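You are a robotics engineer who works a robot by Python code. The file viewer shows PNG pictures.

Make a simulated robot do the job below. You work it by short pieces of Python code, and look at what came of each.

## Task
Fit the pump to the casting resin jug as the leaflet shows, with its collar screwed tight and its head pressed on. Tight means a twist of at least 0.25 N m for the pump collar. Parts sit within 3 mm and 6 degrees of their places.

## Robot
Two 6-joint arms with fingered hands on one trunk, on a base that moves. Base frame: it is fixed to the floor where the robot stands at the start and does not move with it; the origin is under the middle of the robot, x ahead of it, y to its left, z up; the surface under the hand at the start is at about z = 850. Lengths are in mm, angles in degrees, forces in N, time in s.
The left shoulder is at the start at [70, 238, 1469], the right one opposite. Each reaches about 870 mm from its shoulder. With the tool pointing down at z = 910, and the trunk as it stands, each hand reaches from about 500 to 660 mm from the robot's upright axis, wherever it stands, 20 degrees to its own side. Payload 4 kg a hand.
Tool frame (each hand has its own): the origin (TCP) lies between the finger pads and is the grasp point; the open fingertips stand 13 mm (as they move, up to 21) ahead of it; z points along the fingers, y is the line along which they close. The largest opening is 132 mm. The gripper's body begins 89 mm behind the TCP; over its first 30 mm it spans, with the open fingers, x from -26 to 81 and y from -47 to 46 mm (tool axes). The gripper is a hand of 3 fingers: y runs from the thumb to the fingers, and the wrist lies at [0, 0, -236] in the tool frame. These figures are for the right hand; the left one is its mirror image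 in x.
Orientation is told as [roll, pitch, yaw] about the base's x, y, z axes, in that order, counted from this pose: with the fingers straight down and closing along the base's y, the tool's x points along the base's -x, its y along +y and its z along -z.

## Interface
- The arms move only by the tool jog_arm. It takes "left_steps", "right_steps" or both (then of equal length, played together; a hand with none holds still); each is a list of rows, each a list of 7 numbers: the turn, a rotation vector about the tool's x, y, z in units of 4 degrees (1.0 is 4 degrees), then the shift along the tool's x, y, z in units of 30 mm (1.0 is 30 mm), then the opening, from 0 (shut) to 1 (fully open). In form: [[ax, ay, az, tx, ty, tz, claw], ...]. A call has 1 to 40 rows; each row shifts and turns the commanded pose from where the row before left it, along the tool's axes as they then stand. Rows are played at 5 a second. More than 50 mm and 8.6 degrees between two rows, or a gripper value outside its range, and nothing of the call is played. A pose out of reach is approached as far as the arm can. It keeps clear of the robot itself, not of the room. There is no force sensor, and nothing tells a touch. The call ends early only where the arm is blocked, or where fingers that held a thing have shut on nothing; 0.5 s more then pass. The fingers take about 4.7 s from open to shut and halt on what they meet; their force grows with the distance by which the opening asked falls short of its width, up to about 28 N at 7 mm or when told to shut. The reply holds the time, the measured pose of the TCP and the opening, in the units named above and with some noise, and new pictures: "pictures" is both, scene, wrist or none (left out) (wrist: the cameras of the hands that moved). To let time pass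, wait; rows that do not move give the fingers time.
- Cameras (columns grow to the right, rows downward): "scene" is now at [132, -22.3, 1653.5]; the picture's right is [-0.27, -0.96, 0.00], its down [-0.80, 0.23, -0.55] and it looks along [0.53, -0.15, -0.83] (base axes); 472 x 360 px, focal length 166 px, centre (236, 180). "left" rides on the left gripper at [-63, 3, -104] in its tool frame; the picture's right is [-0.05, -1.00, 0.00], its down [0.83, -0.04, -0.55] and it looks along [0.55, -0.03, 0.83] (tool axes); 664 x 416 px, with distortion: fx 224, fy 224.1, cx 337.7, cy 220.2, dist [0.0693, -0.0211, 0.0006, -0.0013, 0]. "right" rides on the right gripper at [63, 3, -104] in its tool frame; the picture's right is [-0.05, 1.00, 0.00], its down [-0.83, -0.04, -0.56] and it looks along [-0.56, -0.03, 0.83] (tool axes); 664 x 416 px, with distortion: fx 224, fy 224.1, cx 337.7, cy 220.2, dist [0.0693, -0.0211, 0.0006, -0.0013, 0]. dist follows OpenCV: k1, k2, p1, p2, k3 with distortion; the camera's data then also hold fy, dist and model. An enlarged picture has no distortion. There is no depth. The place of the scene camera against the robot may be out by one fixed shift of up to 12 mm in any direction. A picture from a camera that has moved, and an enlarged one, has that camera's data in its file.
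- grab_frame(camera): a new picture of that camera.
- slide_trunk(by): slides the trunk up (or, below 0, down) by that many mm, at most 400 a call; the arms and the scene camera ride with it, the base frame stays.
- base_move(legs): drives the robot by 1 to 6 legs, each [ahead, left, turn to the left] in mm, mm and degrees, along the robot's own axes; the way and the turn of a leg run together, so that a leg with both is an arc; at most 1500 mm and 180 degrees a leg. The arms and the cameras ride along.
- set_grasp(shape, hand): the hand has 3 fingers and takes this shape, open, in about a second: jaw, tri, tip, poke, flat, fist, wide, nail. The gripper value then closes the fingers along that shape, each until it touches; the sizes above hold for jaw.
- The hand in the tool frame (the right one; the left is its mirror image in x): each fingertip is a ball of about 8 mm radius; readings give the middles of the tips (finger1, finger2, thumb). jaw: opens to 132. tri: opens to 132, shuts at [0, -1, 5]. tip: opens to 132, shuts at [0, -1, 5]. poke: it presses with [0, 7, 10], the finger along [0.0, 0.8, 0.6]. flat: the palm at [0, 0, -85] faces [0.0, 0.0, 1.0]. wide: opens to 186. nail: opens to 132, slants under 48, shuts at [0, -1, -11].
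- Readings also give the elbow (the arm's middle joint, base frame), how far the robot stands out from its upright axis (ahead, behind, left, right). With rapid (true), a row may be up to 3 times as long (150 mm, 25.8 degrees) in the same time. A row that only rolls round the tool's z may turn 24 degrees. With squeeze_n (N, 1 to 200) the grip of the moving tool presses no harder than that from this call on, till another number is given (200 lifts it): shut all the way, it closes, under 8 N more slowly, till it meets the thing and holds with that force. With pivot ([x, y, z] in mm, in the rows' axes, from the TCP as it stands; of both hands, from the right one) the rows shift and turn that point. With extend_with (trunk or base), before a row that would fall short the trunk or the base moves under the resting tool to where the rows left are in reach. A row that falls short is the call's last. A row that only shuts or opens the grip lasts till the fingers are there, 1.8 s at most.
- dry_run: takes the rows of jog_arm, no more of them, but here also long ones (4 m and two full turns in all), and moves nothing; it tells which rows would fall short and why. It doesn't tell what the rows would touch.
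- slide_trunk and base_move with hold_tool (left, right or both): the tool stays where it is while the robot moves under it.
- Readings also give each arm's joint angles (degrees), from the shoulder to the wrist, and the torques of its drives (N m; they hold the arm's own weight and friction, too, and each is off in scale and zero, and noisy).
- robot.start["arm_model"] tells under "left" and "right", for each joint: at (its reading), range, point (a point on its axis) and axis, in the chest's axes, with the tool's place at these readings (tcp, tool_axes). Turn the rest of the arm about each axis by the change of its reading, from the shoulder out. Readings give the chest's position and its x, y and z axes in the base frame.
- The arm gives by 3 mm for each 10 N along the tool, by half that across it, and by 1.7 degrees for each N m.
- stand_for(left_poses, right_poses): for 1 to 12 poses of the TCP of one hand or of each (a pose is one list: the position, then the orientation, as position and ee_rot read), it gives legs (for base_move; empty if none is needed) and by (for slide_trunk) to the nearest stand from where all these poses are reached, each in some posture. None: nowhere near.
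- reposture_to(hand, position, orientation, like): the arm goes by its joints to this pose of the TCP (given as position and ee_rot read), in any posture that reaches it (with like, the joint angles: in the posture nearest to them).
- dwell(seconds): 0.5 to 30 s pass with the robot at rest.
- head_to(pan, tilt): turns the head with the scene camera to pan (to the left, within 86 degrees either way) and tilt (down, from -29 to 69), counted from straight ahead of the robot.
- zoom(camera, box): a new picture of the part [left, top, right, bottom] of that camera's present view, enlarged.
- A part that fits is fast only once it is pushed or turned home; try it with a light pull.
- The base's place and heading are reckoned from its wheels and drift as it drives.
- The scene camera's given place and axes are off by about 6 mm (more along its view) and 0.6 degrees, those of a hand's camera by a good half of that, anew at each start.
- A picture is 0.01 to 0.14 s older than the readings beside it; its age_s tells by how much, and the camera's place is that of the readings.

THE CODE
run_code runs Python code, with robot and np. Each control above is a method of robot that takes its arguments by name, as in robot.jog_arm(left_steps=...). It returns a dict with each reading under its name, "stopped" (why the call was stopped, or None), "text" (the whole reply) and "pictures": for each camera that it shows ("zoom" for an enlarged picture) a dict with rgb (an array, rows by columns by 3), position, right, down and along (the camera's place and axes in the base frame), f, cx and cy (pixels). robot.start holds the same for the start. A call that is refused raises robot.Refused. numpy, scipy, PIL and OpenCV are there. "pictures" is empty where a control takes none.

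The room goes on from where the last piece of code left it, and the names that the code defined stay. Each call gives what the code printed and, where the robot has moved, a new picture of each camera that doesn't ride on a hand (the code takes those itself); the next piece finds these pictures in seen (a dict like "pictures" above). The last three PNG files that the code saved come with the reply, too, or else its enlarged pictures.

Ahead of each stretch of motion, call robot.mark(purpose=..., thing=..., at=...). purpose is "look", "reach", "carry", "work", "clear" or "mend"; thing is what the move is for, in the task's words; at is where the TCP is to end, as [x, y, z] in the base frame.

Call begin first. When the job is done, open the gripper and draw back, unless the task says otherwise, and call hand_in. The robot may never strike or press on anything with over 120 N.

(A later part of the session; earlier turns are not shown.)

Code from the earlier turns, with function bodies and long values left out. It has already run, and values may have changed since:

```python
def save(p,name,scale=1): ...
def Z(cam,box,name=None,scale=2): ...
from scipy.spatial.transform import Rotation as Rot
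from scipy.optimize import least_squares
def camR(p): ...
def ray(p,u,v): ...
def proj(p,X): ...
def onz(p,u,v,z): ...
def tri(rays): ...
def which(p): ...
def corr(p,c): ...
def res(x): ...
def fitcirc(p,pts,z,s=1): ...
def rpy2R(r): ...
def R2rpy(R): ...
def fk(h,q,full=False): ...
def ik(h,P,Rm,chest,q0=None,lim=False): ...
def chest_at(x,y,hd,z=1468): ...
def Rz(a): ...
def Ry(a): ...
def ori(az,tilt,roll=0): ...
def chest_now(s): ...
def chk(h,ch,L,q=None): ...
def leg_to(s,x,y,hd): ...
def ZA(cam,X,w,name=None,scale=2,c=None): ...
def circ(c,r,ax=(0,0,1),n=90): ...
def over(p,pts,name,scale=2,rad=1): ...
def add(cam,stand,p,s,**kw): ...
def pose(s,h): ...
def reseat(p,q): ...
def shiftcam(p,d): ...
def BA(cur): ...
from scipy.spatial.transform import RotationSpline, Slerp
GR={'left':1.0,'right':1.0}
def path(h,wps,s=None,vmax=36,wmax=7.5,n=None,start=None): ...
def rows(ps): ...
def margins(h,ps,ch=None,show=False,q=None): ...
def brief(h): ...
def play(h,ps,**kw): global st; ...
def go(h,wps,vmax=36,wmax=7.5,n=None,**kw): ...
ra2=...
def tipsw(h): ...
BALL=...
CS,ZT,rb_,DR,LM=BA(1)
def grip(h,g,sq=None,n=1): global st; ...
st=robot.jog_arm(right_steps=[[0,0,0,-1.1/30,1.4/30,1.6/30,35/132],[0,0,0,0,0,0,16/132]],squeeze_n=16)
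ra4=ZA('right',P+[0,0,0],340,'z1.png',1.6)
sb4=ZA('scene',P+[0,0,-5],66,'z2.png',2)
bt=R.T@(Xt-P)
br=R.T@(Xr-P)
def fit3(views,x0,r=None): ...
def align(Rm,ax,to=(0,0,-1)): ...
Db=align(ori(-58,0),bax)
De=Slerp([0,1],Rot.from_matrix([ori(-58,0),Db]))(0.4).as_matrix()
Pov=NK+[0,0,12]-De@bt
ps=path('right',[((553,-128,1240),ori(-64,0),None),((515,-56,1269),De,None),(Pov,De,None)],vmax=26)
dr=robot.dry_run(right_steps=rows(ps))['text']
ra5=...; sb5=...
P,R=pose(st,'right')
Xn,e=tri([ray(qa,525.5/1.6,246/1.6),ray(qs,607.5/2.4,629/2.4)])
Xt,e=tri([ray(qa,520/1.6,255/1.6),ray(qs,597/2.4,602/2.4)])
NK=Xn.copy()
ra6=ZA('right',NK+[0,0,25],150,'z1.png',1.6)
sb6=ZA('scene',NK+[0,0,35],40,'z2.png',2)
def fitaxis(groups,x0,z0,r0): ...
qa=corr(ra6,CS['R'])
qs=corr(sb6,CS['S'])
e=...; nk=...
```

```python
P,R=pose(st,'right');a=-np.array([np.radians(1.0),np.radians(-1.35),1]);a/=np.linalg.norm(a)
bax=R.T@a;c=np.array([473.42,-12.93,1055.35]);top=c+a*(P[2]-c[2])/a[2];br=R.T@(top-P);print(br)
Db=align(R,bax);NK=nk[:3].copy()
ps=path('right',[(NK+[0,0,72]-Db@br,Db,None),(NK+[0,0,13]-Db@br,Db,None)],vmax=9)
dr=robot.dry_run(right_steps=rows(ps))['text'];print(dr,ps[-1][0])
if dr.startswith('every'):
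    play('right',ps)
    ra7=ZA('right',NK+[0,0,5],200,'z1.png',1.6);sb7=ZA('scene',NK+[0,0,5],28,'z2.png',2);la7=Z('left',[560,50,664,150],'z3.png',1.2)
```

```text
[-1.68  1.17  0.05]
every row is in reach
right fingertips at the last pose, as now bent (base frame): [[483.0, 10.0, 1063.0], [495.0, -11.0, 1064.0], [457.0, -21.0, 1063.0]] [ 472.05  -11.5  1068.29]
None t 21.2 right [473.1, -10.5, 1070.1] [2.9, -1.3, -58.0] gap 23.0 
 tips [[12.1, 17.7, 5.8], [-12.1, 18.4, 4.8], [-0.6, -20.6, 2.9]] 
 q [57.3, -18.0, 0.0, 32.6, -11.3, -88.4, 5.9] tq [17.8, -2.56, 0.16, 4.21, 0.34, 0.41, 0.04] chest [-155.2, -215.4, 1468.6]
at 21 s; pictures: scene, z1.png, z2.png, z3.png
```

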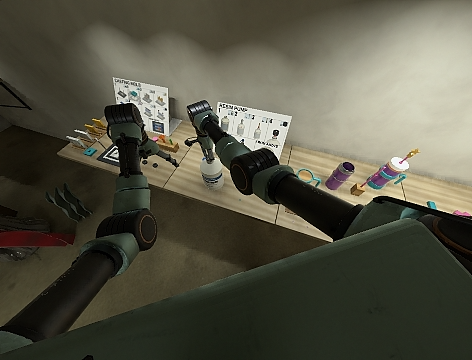

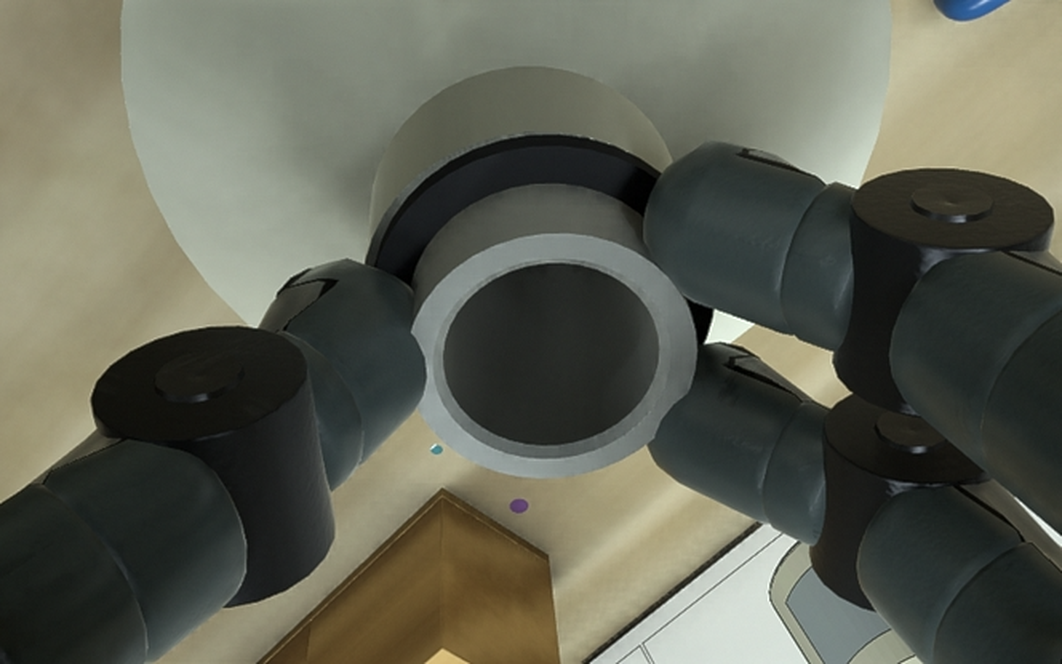

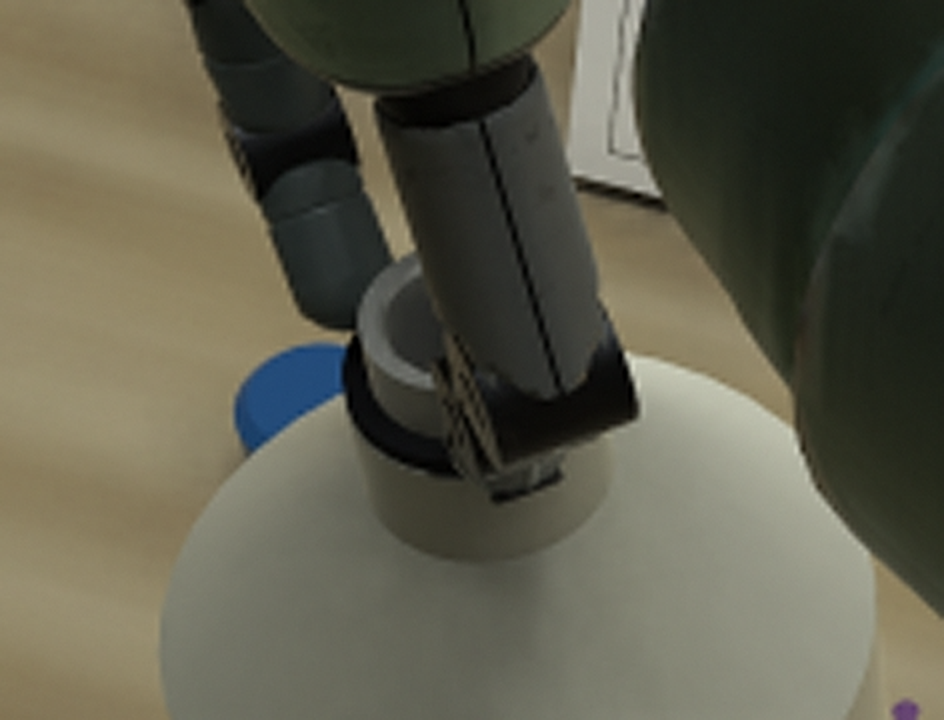

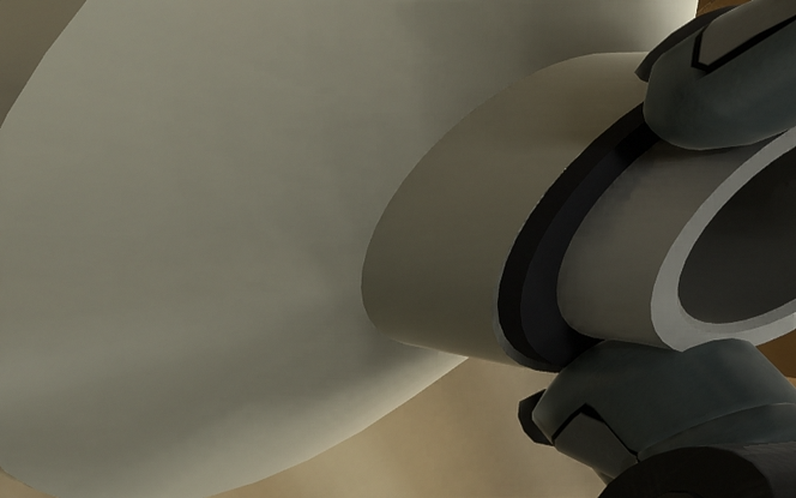

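```python
robot.mark(purpose='clear',thing='pump body',at=[468,-18,1110])
grip('right',42)
ra8=ZA('right',NK+[0,0,5],200,'z1.png',1.6)
H5=ori(5,90,180);P,R=pose(st,'right')
ps=path('right',[(P+[-2,-2,32],None,42),((500,-314,958+225),H5,32)],vmax=36,wmax=8)
margins('right',ps,show=True);print(robot.dry_run(right_steps=rows(ps))['text'])
```

```text
None t 22.7 right [474.2, -9.9, 1066.5] [2.8, -1.2, -58.1] gap 41.7 
 tips [[11.8, 29.4, 4.8], [-12.1, 29.8, 4.8], [-0.5, -30.8, 3.7]] 
 q [57.2, -18.0, 0.0, 32.6, -11.3, -88.2, 5.9] tq [19.71, -3.04, 0.22, 5.27, 0.03, 0.11, 0.03] chest [-153.6, -213.0, 1467.9]
[ 474.  -10. 1066.] [ 59. -18.   0.  29. -11. -87.   6.] 5.4
[ 473.  -11. 1082.] [ 58. -18.   0.  34. -11. -90.   6.] 5.0
[ 472.  -13. 1102.] [ 54. -18.   0.  45. -11. -95.   6.] 4.7
[ 472.  -18. 1113.] [ 47. -18.   0.  58. -10. -97.   8.] 4.9
[ 472.  -24. 1122.] [ 42. -18.   0.  69.  -9. -97.  11.] 5.2
[ 472.  -31. 1130.] [ 37. -17.   0.  78.  -7. -95.  14.] 5.6
[ 473.  -40. 1138.] [ 32. -17.   0.  86.  -6. -93.  17.] 6.2
[ 473.  -51. 1145.] [ 28. -16.   0.  92.  -4. -90.  21.] 6.9
[ 474.  -63. 1152.] [ 23. -15.   0.  99.  -2. -86.  25.] 7.8
[ 474.  -77. 1158.] [ 19. -14.   0. 104.   0. -81.  29.] 9.0
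[ 475.  -93. 1163.] [ 15. -13.   0. 108.   2. -76.  34.] 10.5
[ 476. -110. 1167.] [ 10. -11.   0. 112.   3. -70.  39.] 12.2
[ 478. -129. 1171.] [  6.  -9.   0. 115.   5. -63.  44.] 14.3
[ 480. -149. 1174.] [  2.  -6.   0. 117.   5. -55.  51.] 16.5
[ 482. -171. 1177.] [ -2.  -4.   0. 118.   4. -47.  59.] 19.0
[ 484. -194. 1179.] [ -5.  -1.   0. 119.   1. -40.  68.] 21.5
[ 487. -220. 1181.] [ -8.   1.   0. 118.  -6. -33.  81.] 24.1
[ 490. -246. 1182.] [-10.   4.   0. 118. -16. -27.  98.] 26.4
[ 494. -275. 1183.] [-12.   6.   0. 116. -32. -24. 121.] 27.7
[ 498. -300. 1183.] [-13.   8.   0. 115. -48. -23. 142.] 29.1
[ 500. -314. 1183.] [-13.  10.   0. 114. -56. -24. 153.] 18.9
right hand would fall short: row 3, 4, 5, 6, 7, 8 (row 3: the arm would meet the robot's body; short by 5.0 mm and 3.0 degrees; another posture of the arm reaches the last pose; with extend_with the robot looks for a place from which the rows are in reach)
right fingertips at the last pose, as now bent (base frame): [[507.0, -343.0, 1196.0], [507.0, -343.0, 1172.0], [501.0, -283.0, 1184.0]]
at 23 s; pictures: scene, z1.png
```

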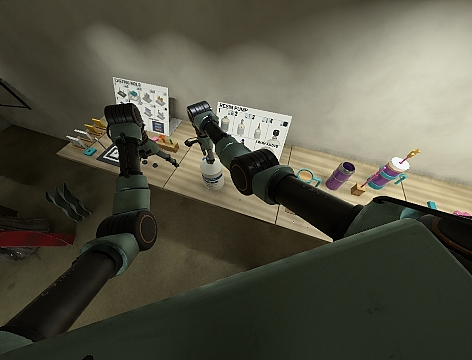

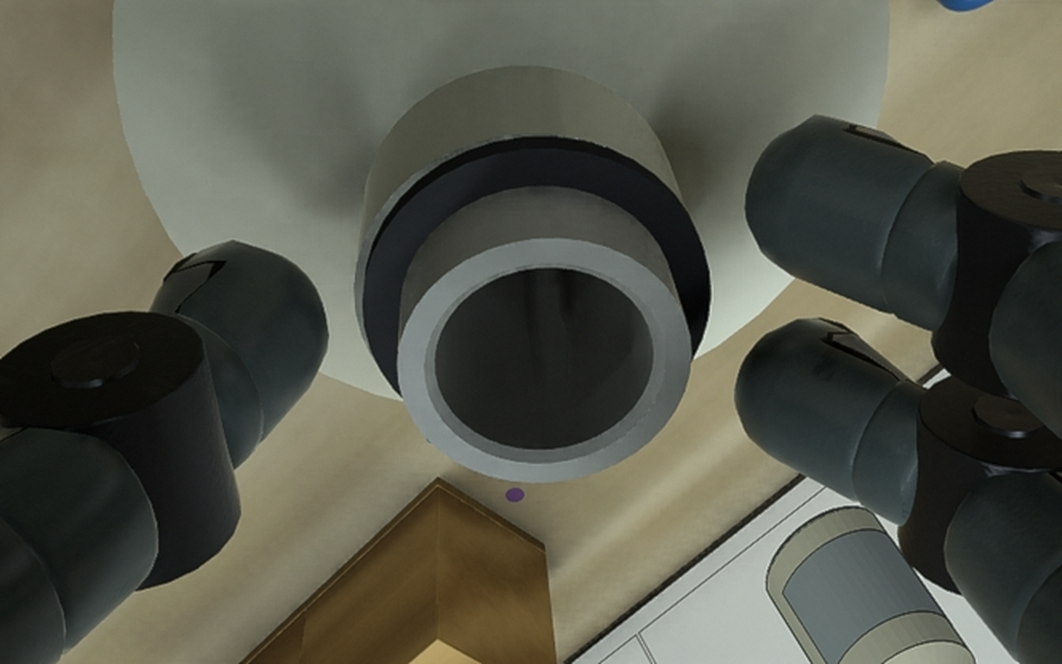

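```python
def sl(Ra,Rb,t): return Slerp([0,1],Rot.from_matrix([Ra,Rb]))(t).as_matrix()
ps=path('right',[(P+[0,-2,30],None,42),((480,-85,1135),sl(R,H5,.17),40),((500,-314,958+225),H5,32)],vmax=36,wmax=8)
dr=robot.dry_run(right_steps=rows(ps))['text'];print(dr,margins('right',ps))
if dr.startswith('every'):
    robot.mark(purpose='reach',thing='plunger',at=[547,-310,949])
    play('right',ps)
    sb8=ZA('scene',NK+[0,0,5],28,'z1.png',2)
    r8=robot.grab_frame(camera='right')['pictures']['right'];save(r8,'r.png',1.5)
    print(st['text'])
```

```text
every row is in reach
right fingertips at the last pose, as now bent (base frame): [[507.0, -343.0, 1196.0], [508.0, -343.0, 1172.0], [501.0, -283.0, 1184.0]] [5.4, 5.1, 5.1, 6.8, 9.9, 13.0, 16.4, 20.2, 24.4, 28.8, 30.0, 27.2, 25.3, 24.1, 23.6, 23.7, 24.4, 25.6, 27.2, 26.9, 18.9]
None t 27.7 right [498.8, -313.4, 1184.0] [150.1, 89.9, -24.6] gap 31.9 
 tips [[12.3, 24.6, 4.7], [-11.9, 24.4, 5.8], [0.0, -25.0, 3.7]] 
 q [-13.3, 9.5, 0.0, 114.4, -55.6, -23.7, 152.8] tq [5.98, 2.53, 0.07, 6.12, -0.33, 0.43, -0.04] chest [-155.3, -215.0, 1468.0]
time_s: 27.7
left_position: [339.6, 164.2, 1122.5]
left_ee_rot: [0.0, 0.1, 22.9]
left_finger_gap: 131.9
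left_shape: jaw
left_fingertips: [[-13.4, 73.8, 5.3], [12.4, 74.1, 5.1], [0.4, -75.0, 4.1]]
left_joint angles: [42.7, -10.1, 0.0, 71.7, -8.1, -114.6, 93.5]
left_joint torques: [15.84, -1.71, -3.24, 5.49, 0.14, 0.05, 0.09]
left_elbow: [51.5, 70.9, 1260.0]
right_position: [498.8, -313.4, 1184.0]
right_ee_rot: [150.1, 89.9, -24.6]
right_finger_gap: 31.9
right_shape: tip
right_fingertips: [[12.3, 24.6, 4.7], [-11.9, 24.4, 5.8], [0.0, -25.0, 3.7]]
right_joint angles: [-13.3, 9.5, 0.0, 114.4, -55.6, -23.7, 152.8]
right_joint torques: [5.98, 2.53, 0.07, 6.12, -0.33, 0.43, -0.04]
right_elbow: [-25.1, -477.5, 1152.2]
right joints allow a turn about the tool's z of: [20.0, -320.0]
trunk travel left (down, up): [-915.0, 25.0]
robot x, y, heading: [-157.0, -212.5, 22.6]
stands out: [695.0, 268.0, 301.0, 393.0]
chest position: [-155.3, -215.0, 1468.0]
chest axes: [[0.9222, 0.3866, -0.0024], [-0.3866, 0.9222, 0.0004], [0.0024, 0.0006, 1.0]]
head pan, tilt: [-15.7, 56.4]
at 28 s; pictures: scene, z1.png, r.png
```

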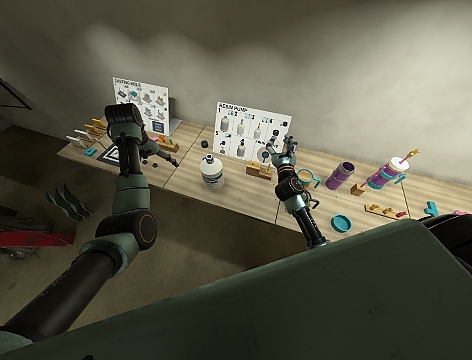

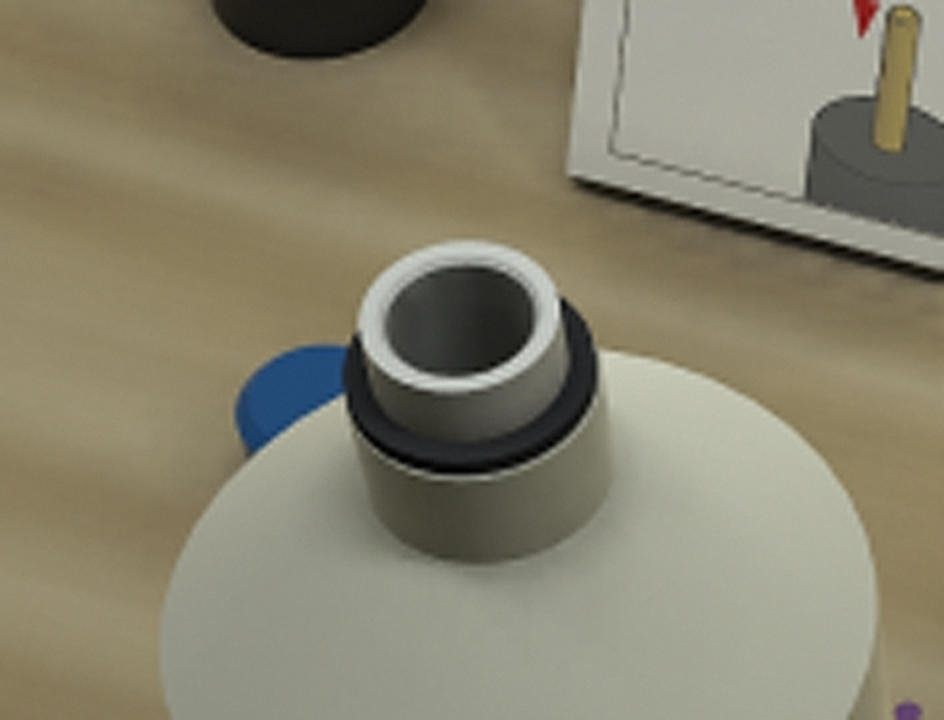

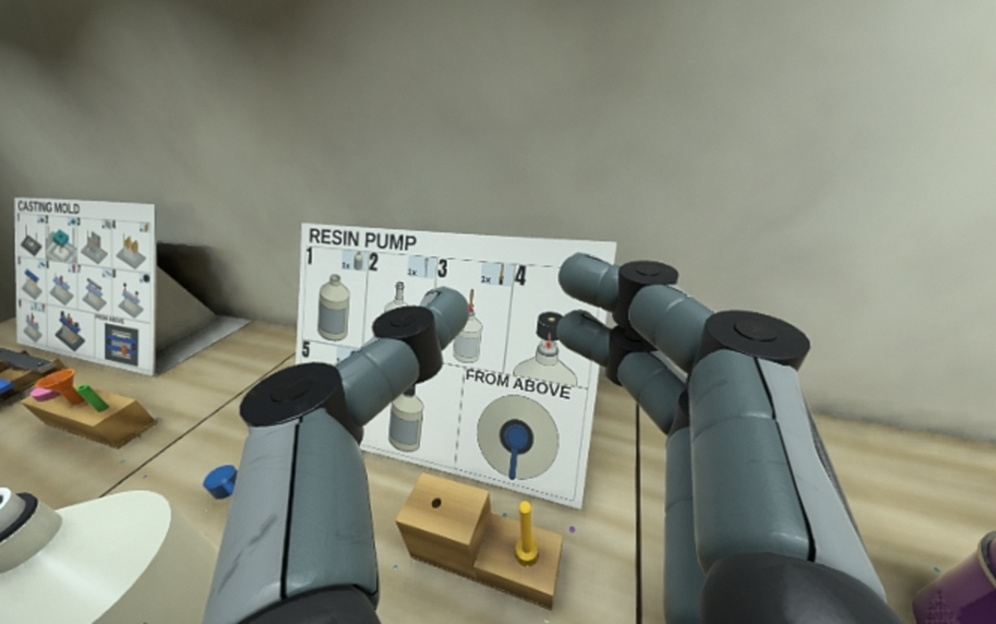

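```python
st=robot.slide_trunk(by=-225);brief('right');brief('left')
PT=LM['ptop'].copy()
ra9=ZA('right',PT+[-15,0,-20],230,'z1.png',1.6);sb9=ZA('scene',PT+[-15,0,-20],40,'z2.png',2)
```

```text
None t 31.0 right [499.6, -314.0, 960.8] [168.3, 89.9, -6.3] gap 31.9 
 tips [[12.3, 24.6, 4.7], [-11.9, 24.4, 5.8], [0.0, -25.0, 3.7]] 
 q [-13.2, 9.8, 0.0, 114.5, -55.1, -23.9, 152.7] tq [5.07, 2.41, 0.24, 5.97, -0.41, 0.5, 0.02] chest [-155.9, -214.8, 1244.1]
None t 31.0 left [337.7, 163.3, 900.4] [0.0, 0.1, 22.9] gap 131.9 
 tips [[-13.4, 73.8, 5.3], [12.4, 74.1, 5.1], [0.4, -75.0, 4.1]] 
 q [42.8, -10.1, 0.0, 71.7, -8.2, -114.7, 93.5] tq [15.44, -2.29, -3.31, 5.27, 0.15, 0.14, 0.13] chest [-155.9, -214.8, 1244.1]
at 31 s; pictures: scene, z1.png, z2.png
```

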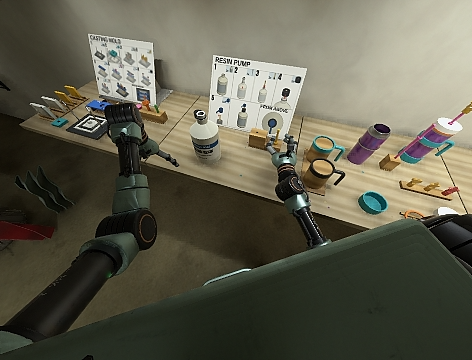

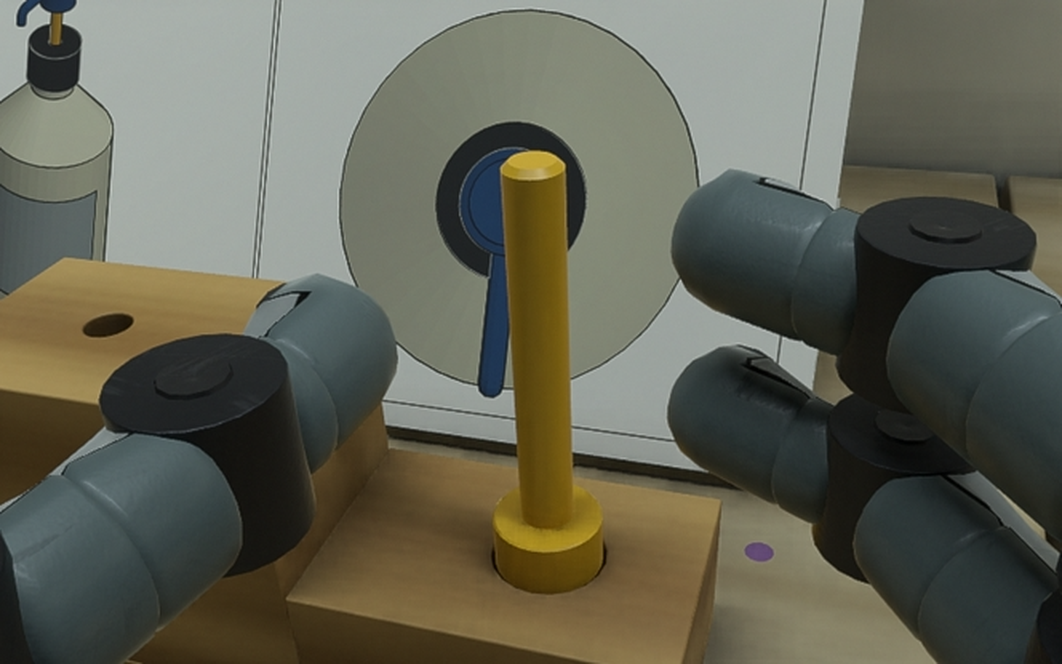

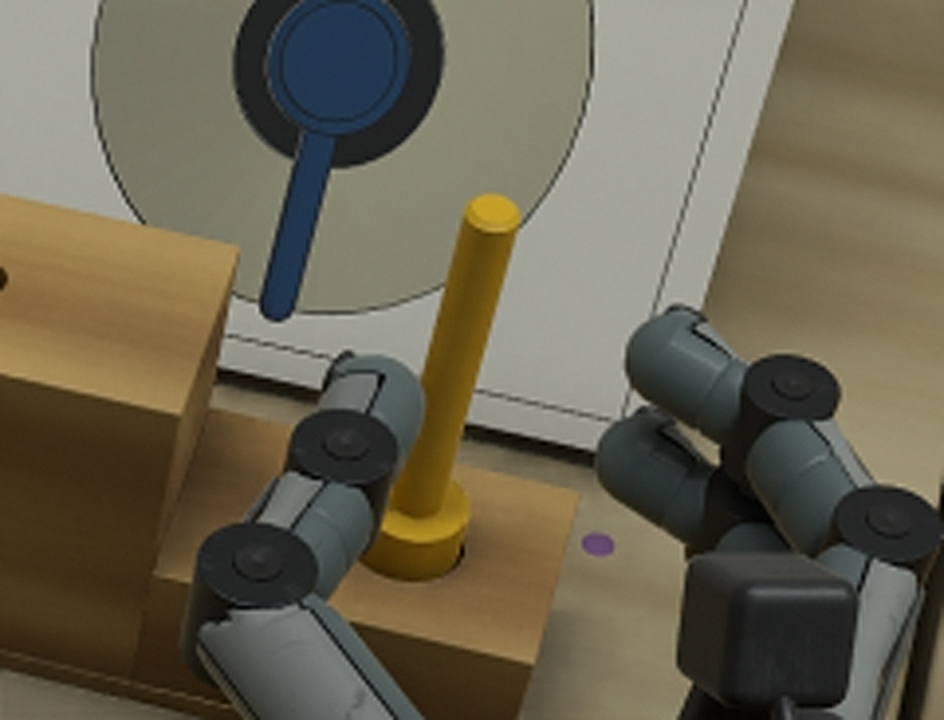

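```python
add('R',1,ra9,1.6,ptop=(533.5,160),tube=(108,325),lowBR=(721,501),p4=(759,551.5),BL=(64,258))
add('S',1,sb9,2,ptop=(492.5,211),lowBR=(580,493),p4=(598,544.5),BR=(239,246),FR=(180,414),lowFR=(533,664))
add('R',1,ra2,1.8,p4=(536,472.5),lowBR=(487,472));add('S',1,sb4,2,p4=(748,696.5))
add('S',1,sb8,2,bore=(460,316));add('R',1,ra8,1.6,bore=(545,357))
tw=tipsw('right')
BALL+=[('R',ra9,tw[0],np.array([(729,169),(698,186),(678,212),(670,242),(679,275)])/1.6),('R',ra9,tw[1],np.array([(728,346),(697,358),(675,383),(667,412),(677,440)])/1.6),('R',ra9,tw[2],np.array([(318,274),(358,285),(386,308),(398,348)])/1.6),
('S',sb9,tw[0],np.array([(660,313),(635,330),(626,357),(636,385)])/2),('S',sb9,tw[1],np.array([(625,420),(604,436),(596,460),(607,487)])/2),('S',sb9,tw[2],np.array([(380,353),(412,368),(425,400)])/2)]
CS,ZT,rb_,DR,LM=BA(1)
print(CS,ZT,rb_,DR)
for k in('neck','bore','ptop','col','head'):print(k,LM[k])
P,R=pose(st,'right');qa=corr(ra9,CS['R'])
print(proj(qa,LM['ptop'])*1.6,R.T@(LM['ptop']-P))
print(fitaxis([(0,qa,[(502,180),(520,495),(566,180),(573,490)],1.6),(0,corr(sb9,CS['S']),[(464,215),(420,390),(520,220),(447,500)],2),(0,corr(ra2,CS['R']),[(425,483),(449,395),(456,490),(475,400)],1.8)],[550,-309],950,[5]))
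```

```text
rms 0.7275216063122016 3.1434532464029687 [-0.02  1.58  1.04  0.88  0.32  0.05  0.71  0.66  0.12 -0.49 -0.24 -0.31 -0.8   1.75  1.42  0.7 ]
{'S': array([ 7.85,  3.95, -1.75,  0.45,  0.36,  0.28]), 'L': array([ 1.05,  3.86,  2.08, -0.07,  0.31, -0.08]), 'R': array([-2.87, -0.58,  0.89, -0.45,  0.1 , -0.2 ])} 850.0311396196998 8.038934442402827 {1: array([0., 0., 0.]), 0: array([-0.71, -3.07, -0.36])}
neck [ 472.57  -10.74 1055.45]
bore [ 474.45  -10.65 1067.84]
ptop [ 550.63 -309.66  965.59]
col [756.03 106.73 876.68]
head [616.87  73.21 874.15]
[[533.68 162.35]] [ 4.7   0.49 51.22]
(array([ 550.52, -309.72]), array([0.04, 0.33]), array([4.92]), np.float64(0.3504173408234834))
at 31 s; pictures: none, as the robot has not moved
```

```python
Pg=np.array([550.6,-309.7,949])-H5@np.array([0,-0.3,4.0])
go('right',[(Pg,H5,24)],vmax=18)
ra9=ZA('right',[550.6,-309.7,945],200,'z1.png',1.6);sb9=ZA('scene',[550.6,-309.7,945],30,'z2.png',2)
P,R=pose(st,'right');print(R.T@(LM['ptop']-P),proj(corr(ra9,CS['R']),LM['ptop'])*1.6)
```

```text
None t 32.5 right [545.6, -310.5, 947.2] [148.3, 89.9, -26.9] gap 22.5 
 tips [[11.5, 20.5, 6.7], [-12.6, 19.8, 5.0], [-0.8, -19.5, 4.0]] 
 q [-5.2, 10.6, 0.0, 104.5, -57.2, -22.2, 156.2] tq [7.83, 3.64, 0.15, 6.2, -0.24, 0.37, 0.02] chest [-155.4, -214.7, 1244.0]
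[18.38 -0.4   5.11] [[521.49 147.33]]
at 32 s; pictures: scene, z1.png, z2.png
```

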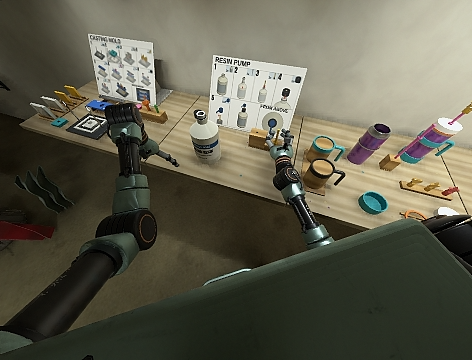

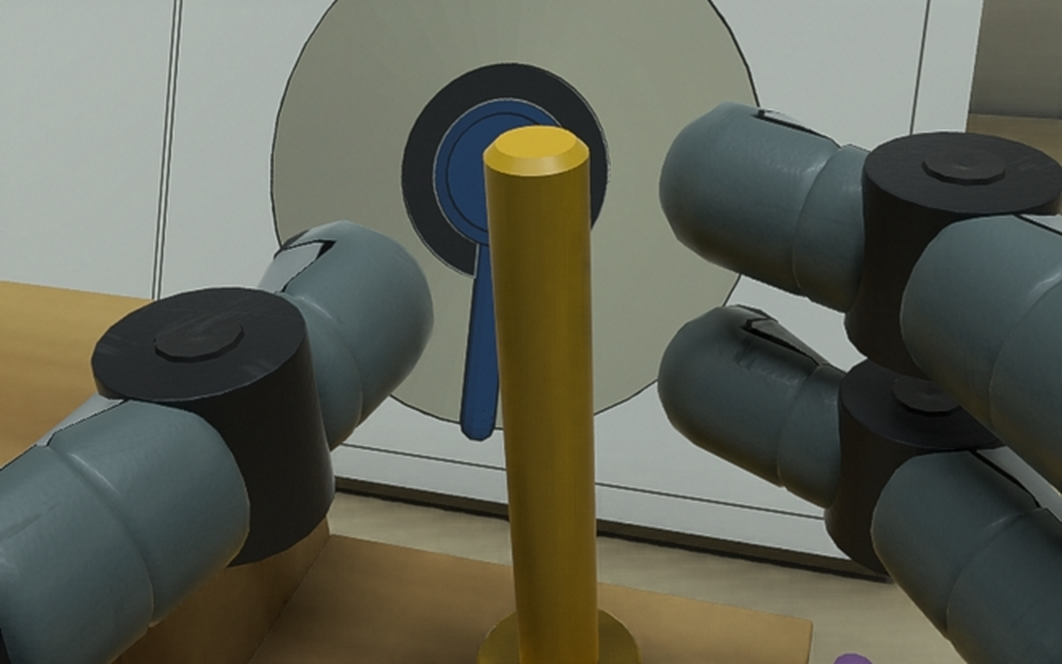

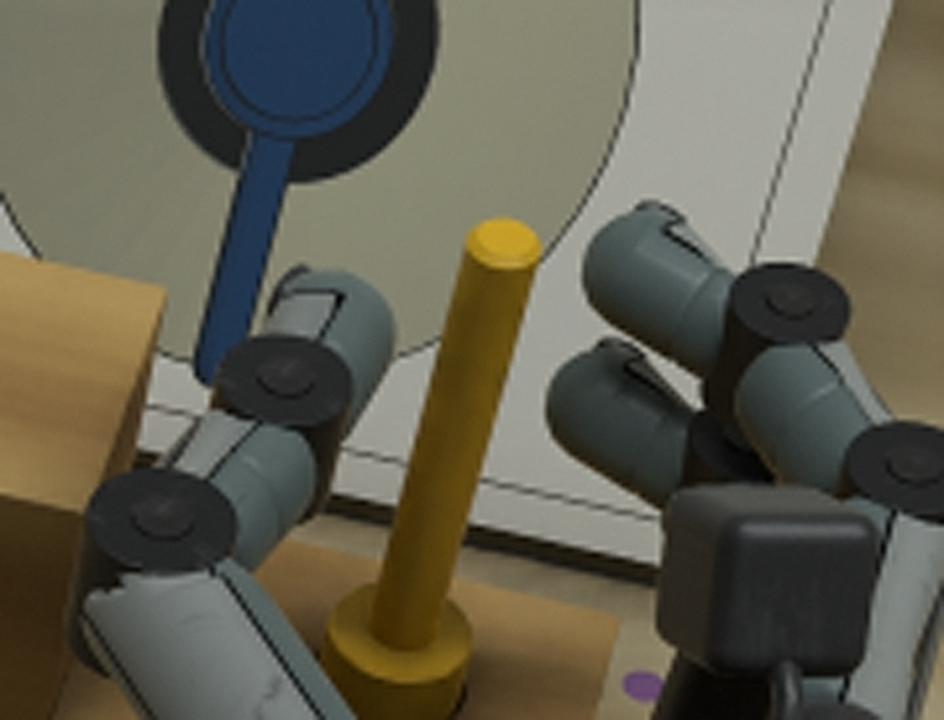

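```python
st=robot.jog_arm(right_steps=[[0,0,0,1.0/30,0.7/30,0.8/30,18/132],[0,0,0,0,0,0,0]],squeeze_n=11);GR['right']=0;brief('right')
ra9=ZA('right',[550.6,-309.7,935],240,'z1.png',1.6);sb9=ZA('scene',[550.6,-309.7,935],34,'z2.png',2)
```

```text
None t 34.2 right [547.3, -309.4, 948.1] [153.4, 89.8, -21.8] gap 5.5 
 tips [[11.6, 9.5, 4.4], [-12.0, 9.7, 4.5], [0.0, -10.6, 3.8]] 
 q [-5.1, 10.7, 0.0, 104.5, -56.8, -22.3, 155.8] tq [7.36, 2.97, 0.23, 6.13, -0.32, 0.33, 0.01] chest [-155.5, -214.6, 1244.1]
at 34 s; pictures: scene, z1.png, z2.png
```

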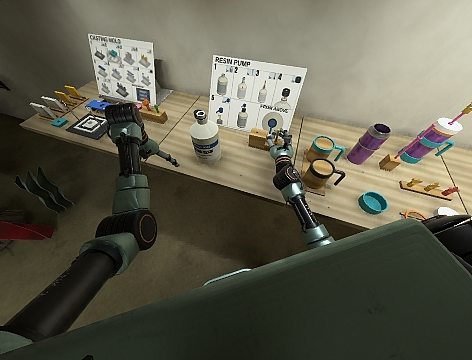

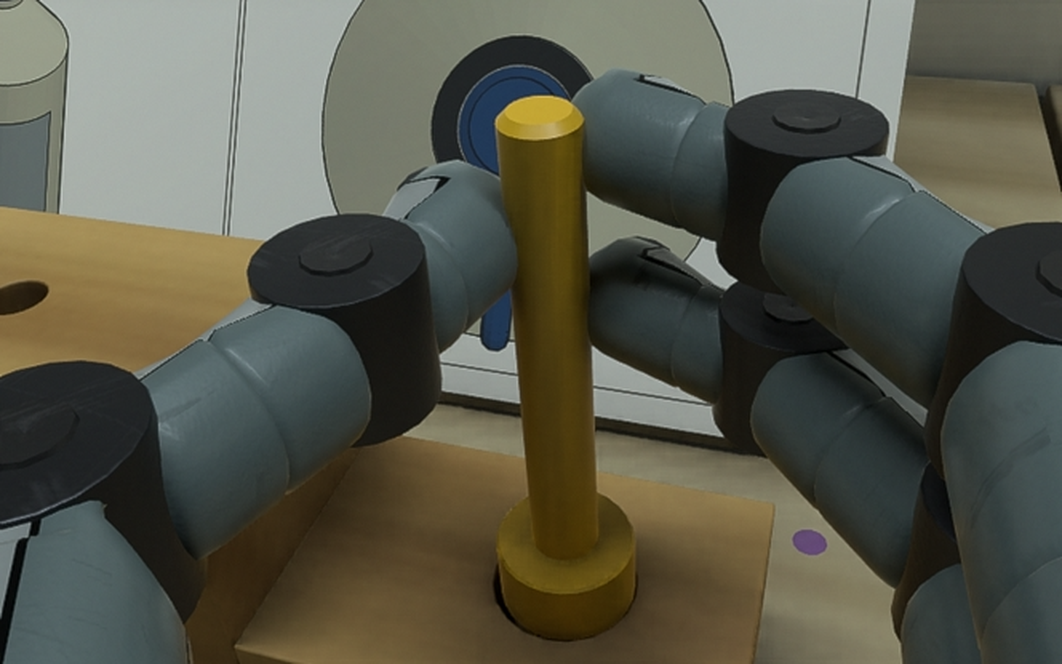

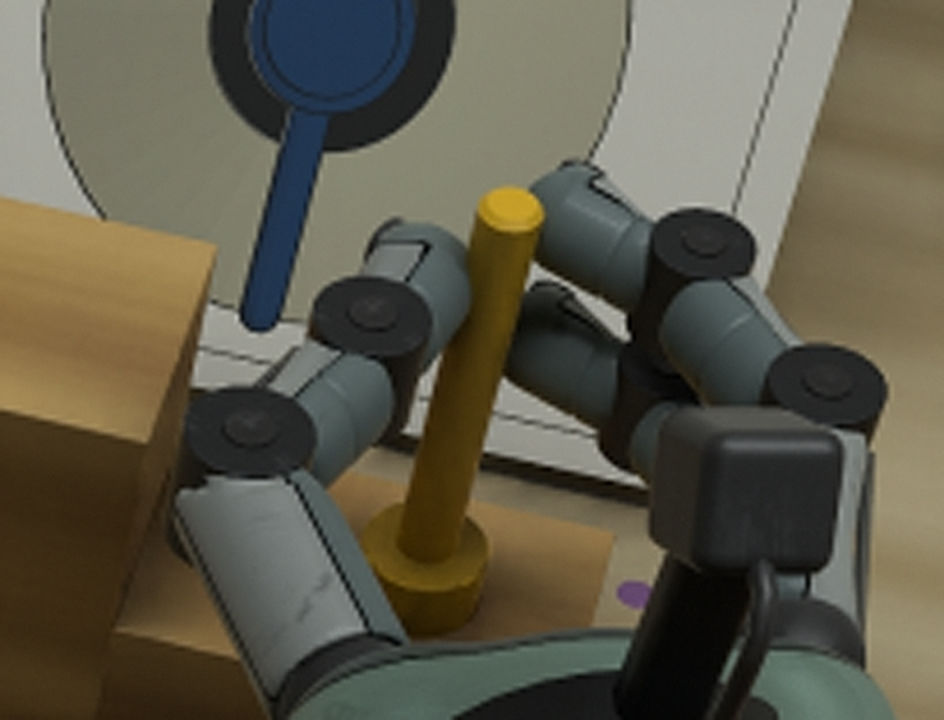

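```python
P,R=pose(st,'right');qa=corr(ra9,CS['R']);qs=corr(sb9,CS['S'])
X=onz(qa,540.5/1.6,110/1.6,965.6);print(X,R.T@(X-P))
c,t,r,e=fitaxis([(0,qa,[(497,135),(536,545),(584,135),(599,540)],1.6)],[550,-309],950,[5]);print(c,t,r,e)
def ballpts(q,X,r=8): return circ(X,r,np.array(X)-q['position'],40)
rz=ZA('right',[550.6,-309.7,950],110);q=corr(rz,CS['R'])
over(q,[ballpts(q,X) for X in tipsw('right')]+[circ([550.6,-309.7,z],5,n=30) for z in (964,960,948,936)],'z1.png',1.8)
def balls_stem(q,pts,s):
    (o,d1),(o,d2)=[ray(q,u/s,v/s) for u,v in pts];ang=np.arccos(d1@d2);d=(d1+d2)/np.linalg.norm(d1+d2);return o+d*5/np.sin(ang/2)
print(R.T@(balls_stem(qa,[(496,122),(585,120)],1.6)-P))
```

```text
[ 551.91 -312.24  965.6 ] [17.48  3.25  4.41]
[ 550.35 -312.53] [-2.73  0.86] [4.92] 3.068188969557184e-06
[17.12  3.21  2.23]
at 34 s; pictures: z1.png
```

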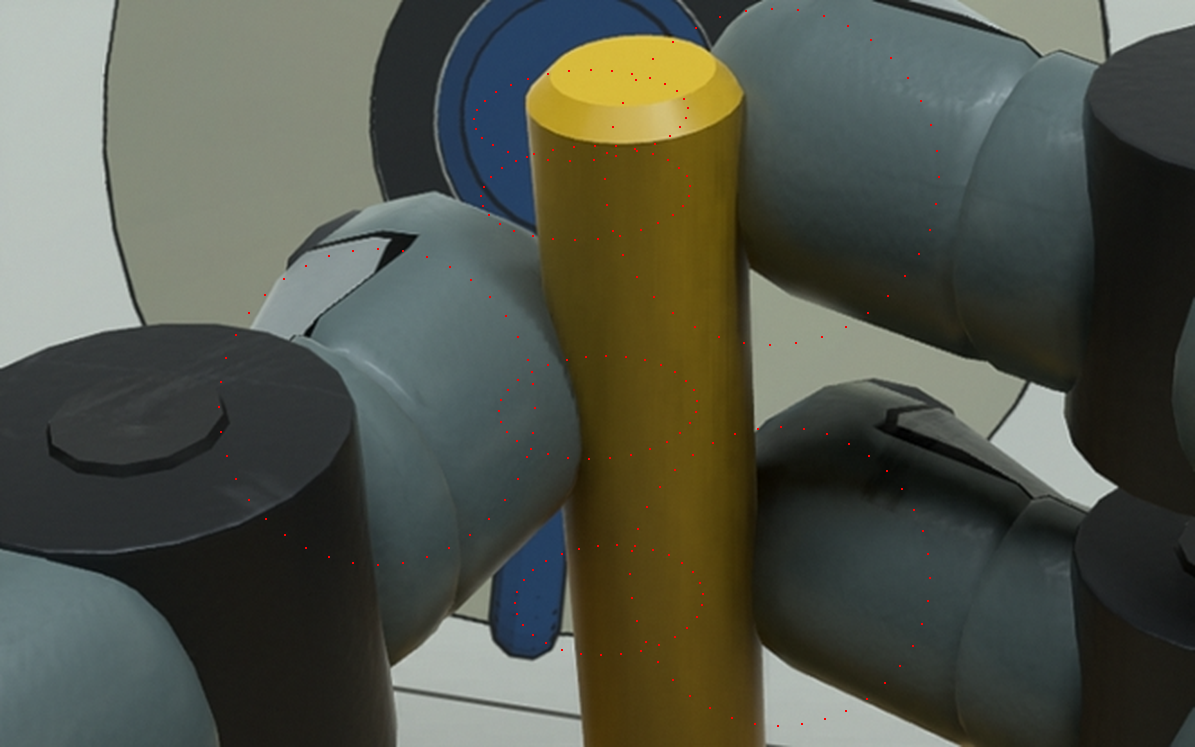

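```python
robot.mark(purpose='carry',thing='plunger',at=[472,-14,1112])
BOX=[210,140,480,416]
pa=Z('right',BOX,'z1.png',1.6)
go('right',[(P+[0,0,55],None,None)],vmax=16)
pb=Z('right',BOX,'z2.png',1.6);P,R=pose(st,'right');sb10=ZA('scene',P+[0,0,-40],40,'z3.png',2)
```

```text
None t 35.7 right [546.4, -310.0, 1001.9] [135.0, 89.9, -40.1] gap 5.6 
 tips [[11.6, 9.5, 4.4], [-12.0, 9.7, 4.5], [0.0, -10.6, 3.8]] 
 q [-3.7, 12.8, 0.0, 113.0, -39.9, -29.3, 139.4] tq [8.68, 3.19, 0.4, 6.02, -0.36, 0.71, -0.04] chest [-155.4, -214.7, 1244.0]
at 36 s; pictures: scene, z1.png, z2.png, z3.png
```

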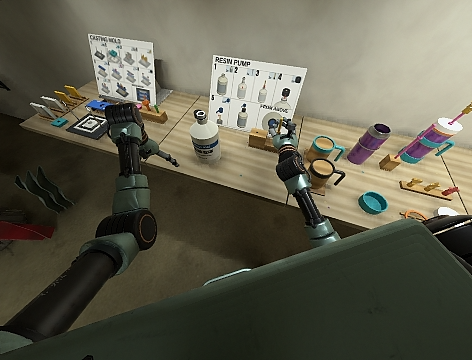

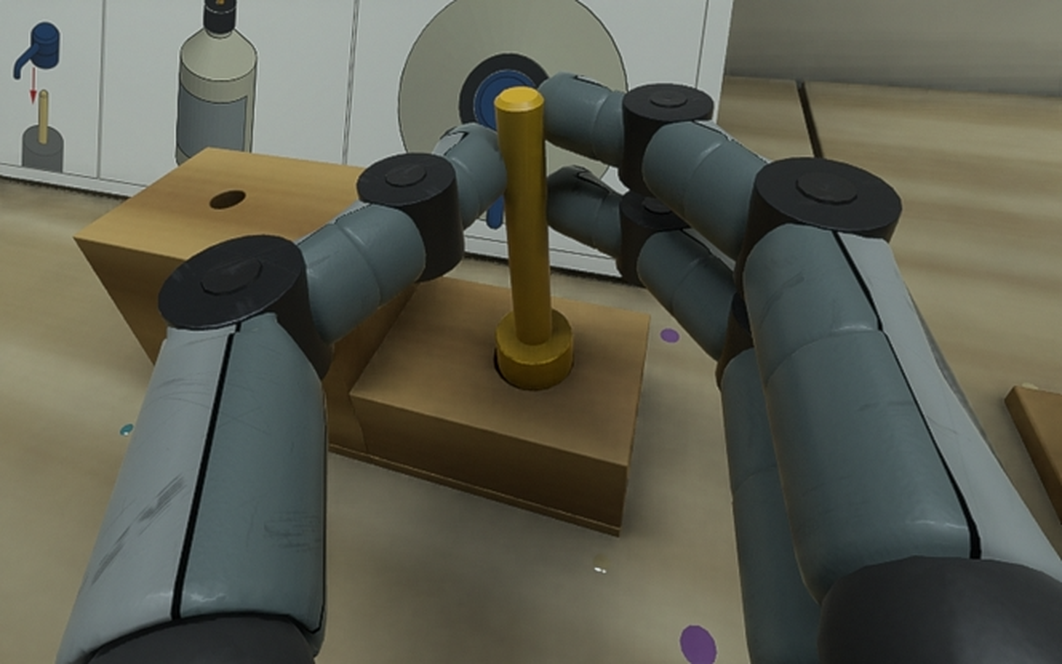

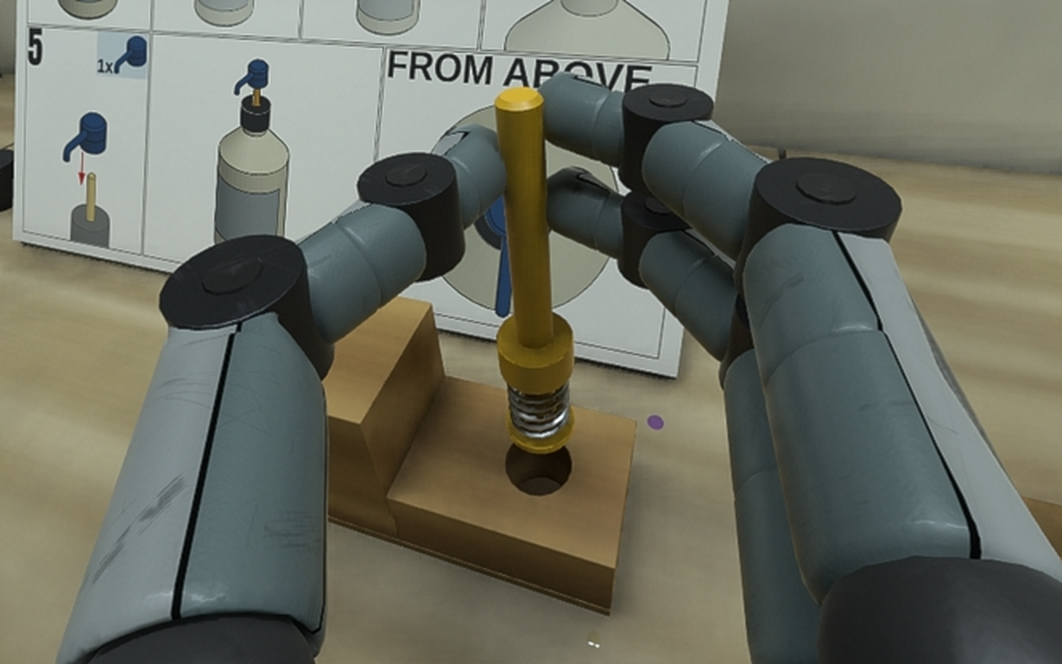

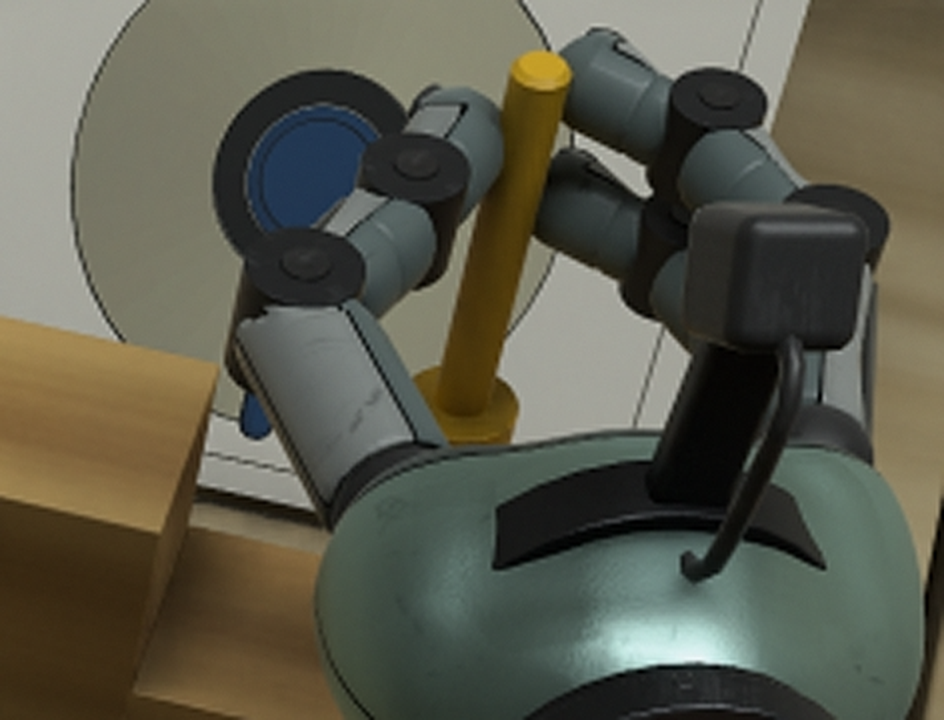

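```python
BO=np.array([474.2,-11.0,1068.2]);H70=ori(70,90,180)
Pov=BO+[0,0,109]-H70@np.array([0,1.5,3.0])
ps=path('right',[((535,-215,1120),ori(28,90,180),None),((497,-75,1175),ori(58,90,180),None),(Pov,H70,None)],vmax=28,wmax=6)
dr=robot.dry_run(right_steps=rows(ps))['text'];print(dr,margins('right',ps))
if dr.startswith('every'):
    play('right',ps)
    ra11=ZA('right',BO+[0,0,62],270,'z1.png',1.8);sb11=ZA('scene',BO+[0,0,55],60,'z2.png',2.6)
```

```text
every row is in reach
right fingertips at the last pose, as now bent (base frame): [[484.0, -13.0, 1190.0], [484.0, -13.0, 1166.0], [464.0, -7.0, 1178.0]] [31.8, 30.3, 27.8, 25.4, 23.6, 22.5, 22.1, 22.6, 23.6, 24.9, 26.6, 28.9, 28.4, 25.4, 22.9, 21.5]
None t 39.2 right [471.7, -14.1, 1179.4] [-63.8, 89.7, -173.9] gap 5.3 
 tips [[11.6, 9.5, 4.4], [-12.4, 11.5, 4.6], [0.0, -10.6, 3.8]] 
 q [29.2, -1.4, 0.0, 105.8, 55.6, -61.7, 53.6] tq [14.33, -0.85, 0.3, 5.27, 0.5, 0.8, 0.04] chest [-155.4, -213.8, 1244.2]
at 39 s; pictures: scene, z1.png, z2.png
```

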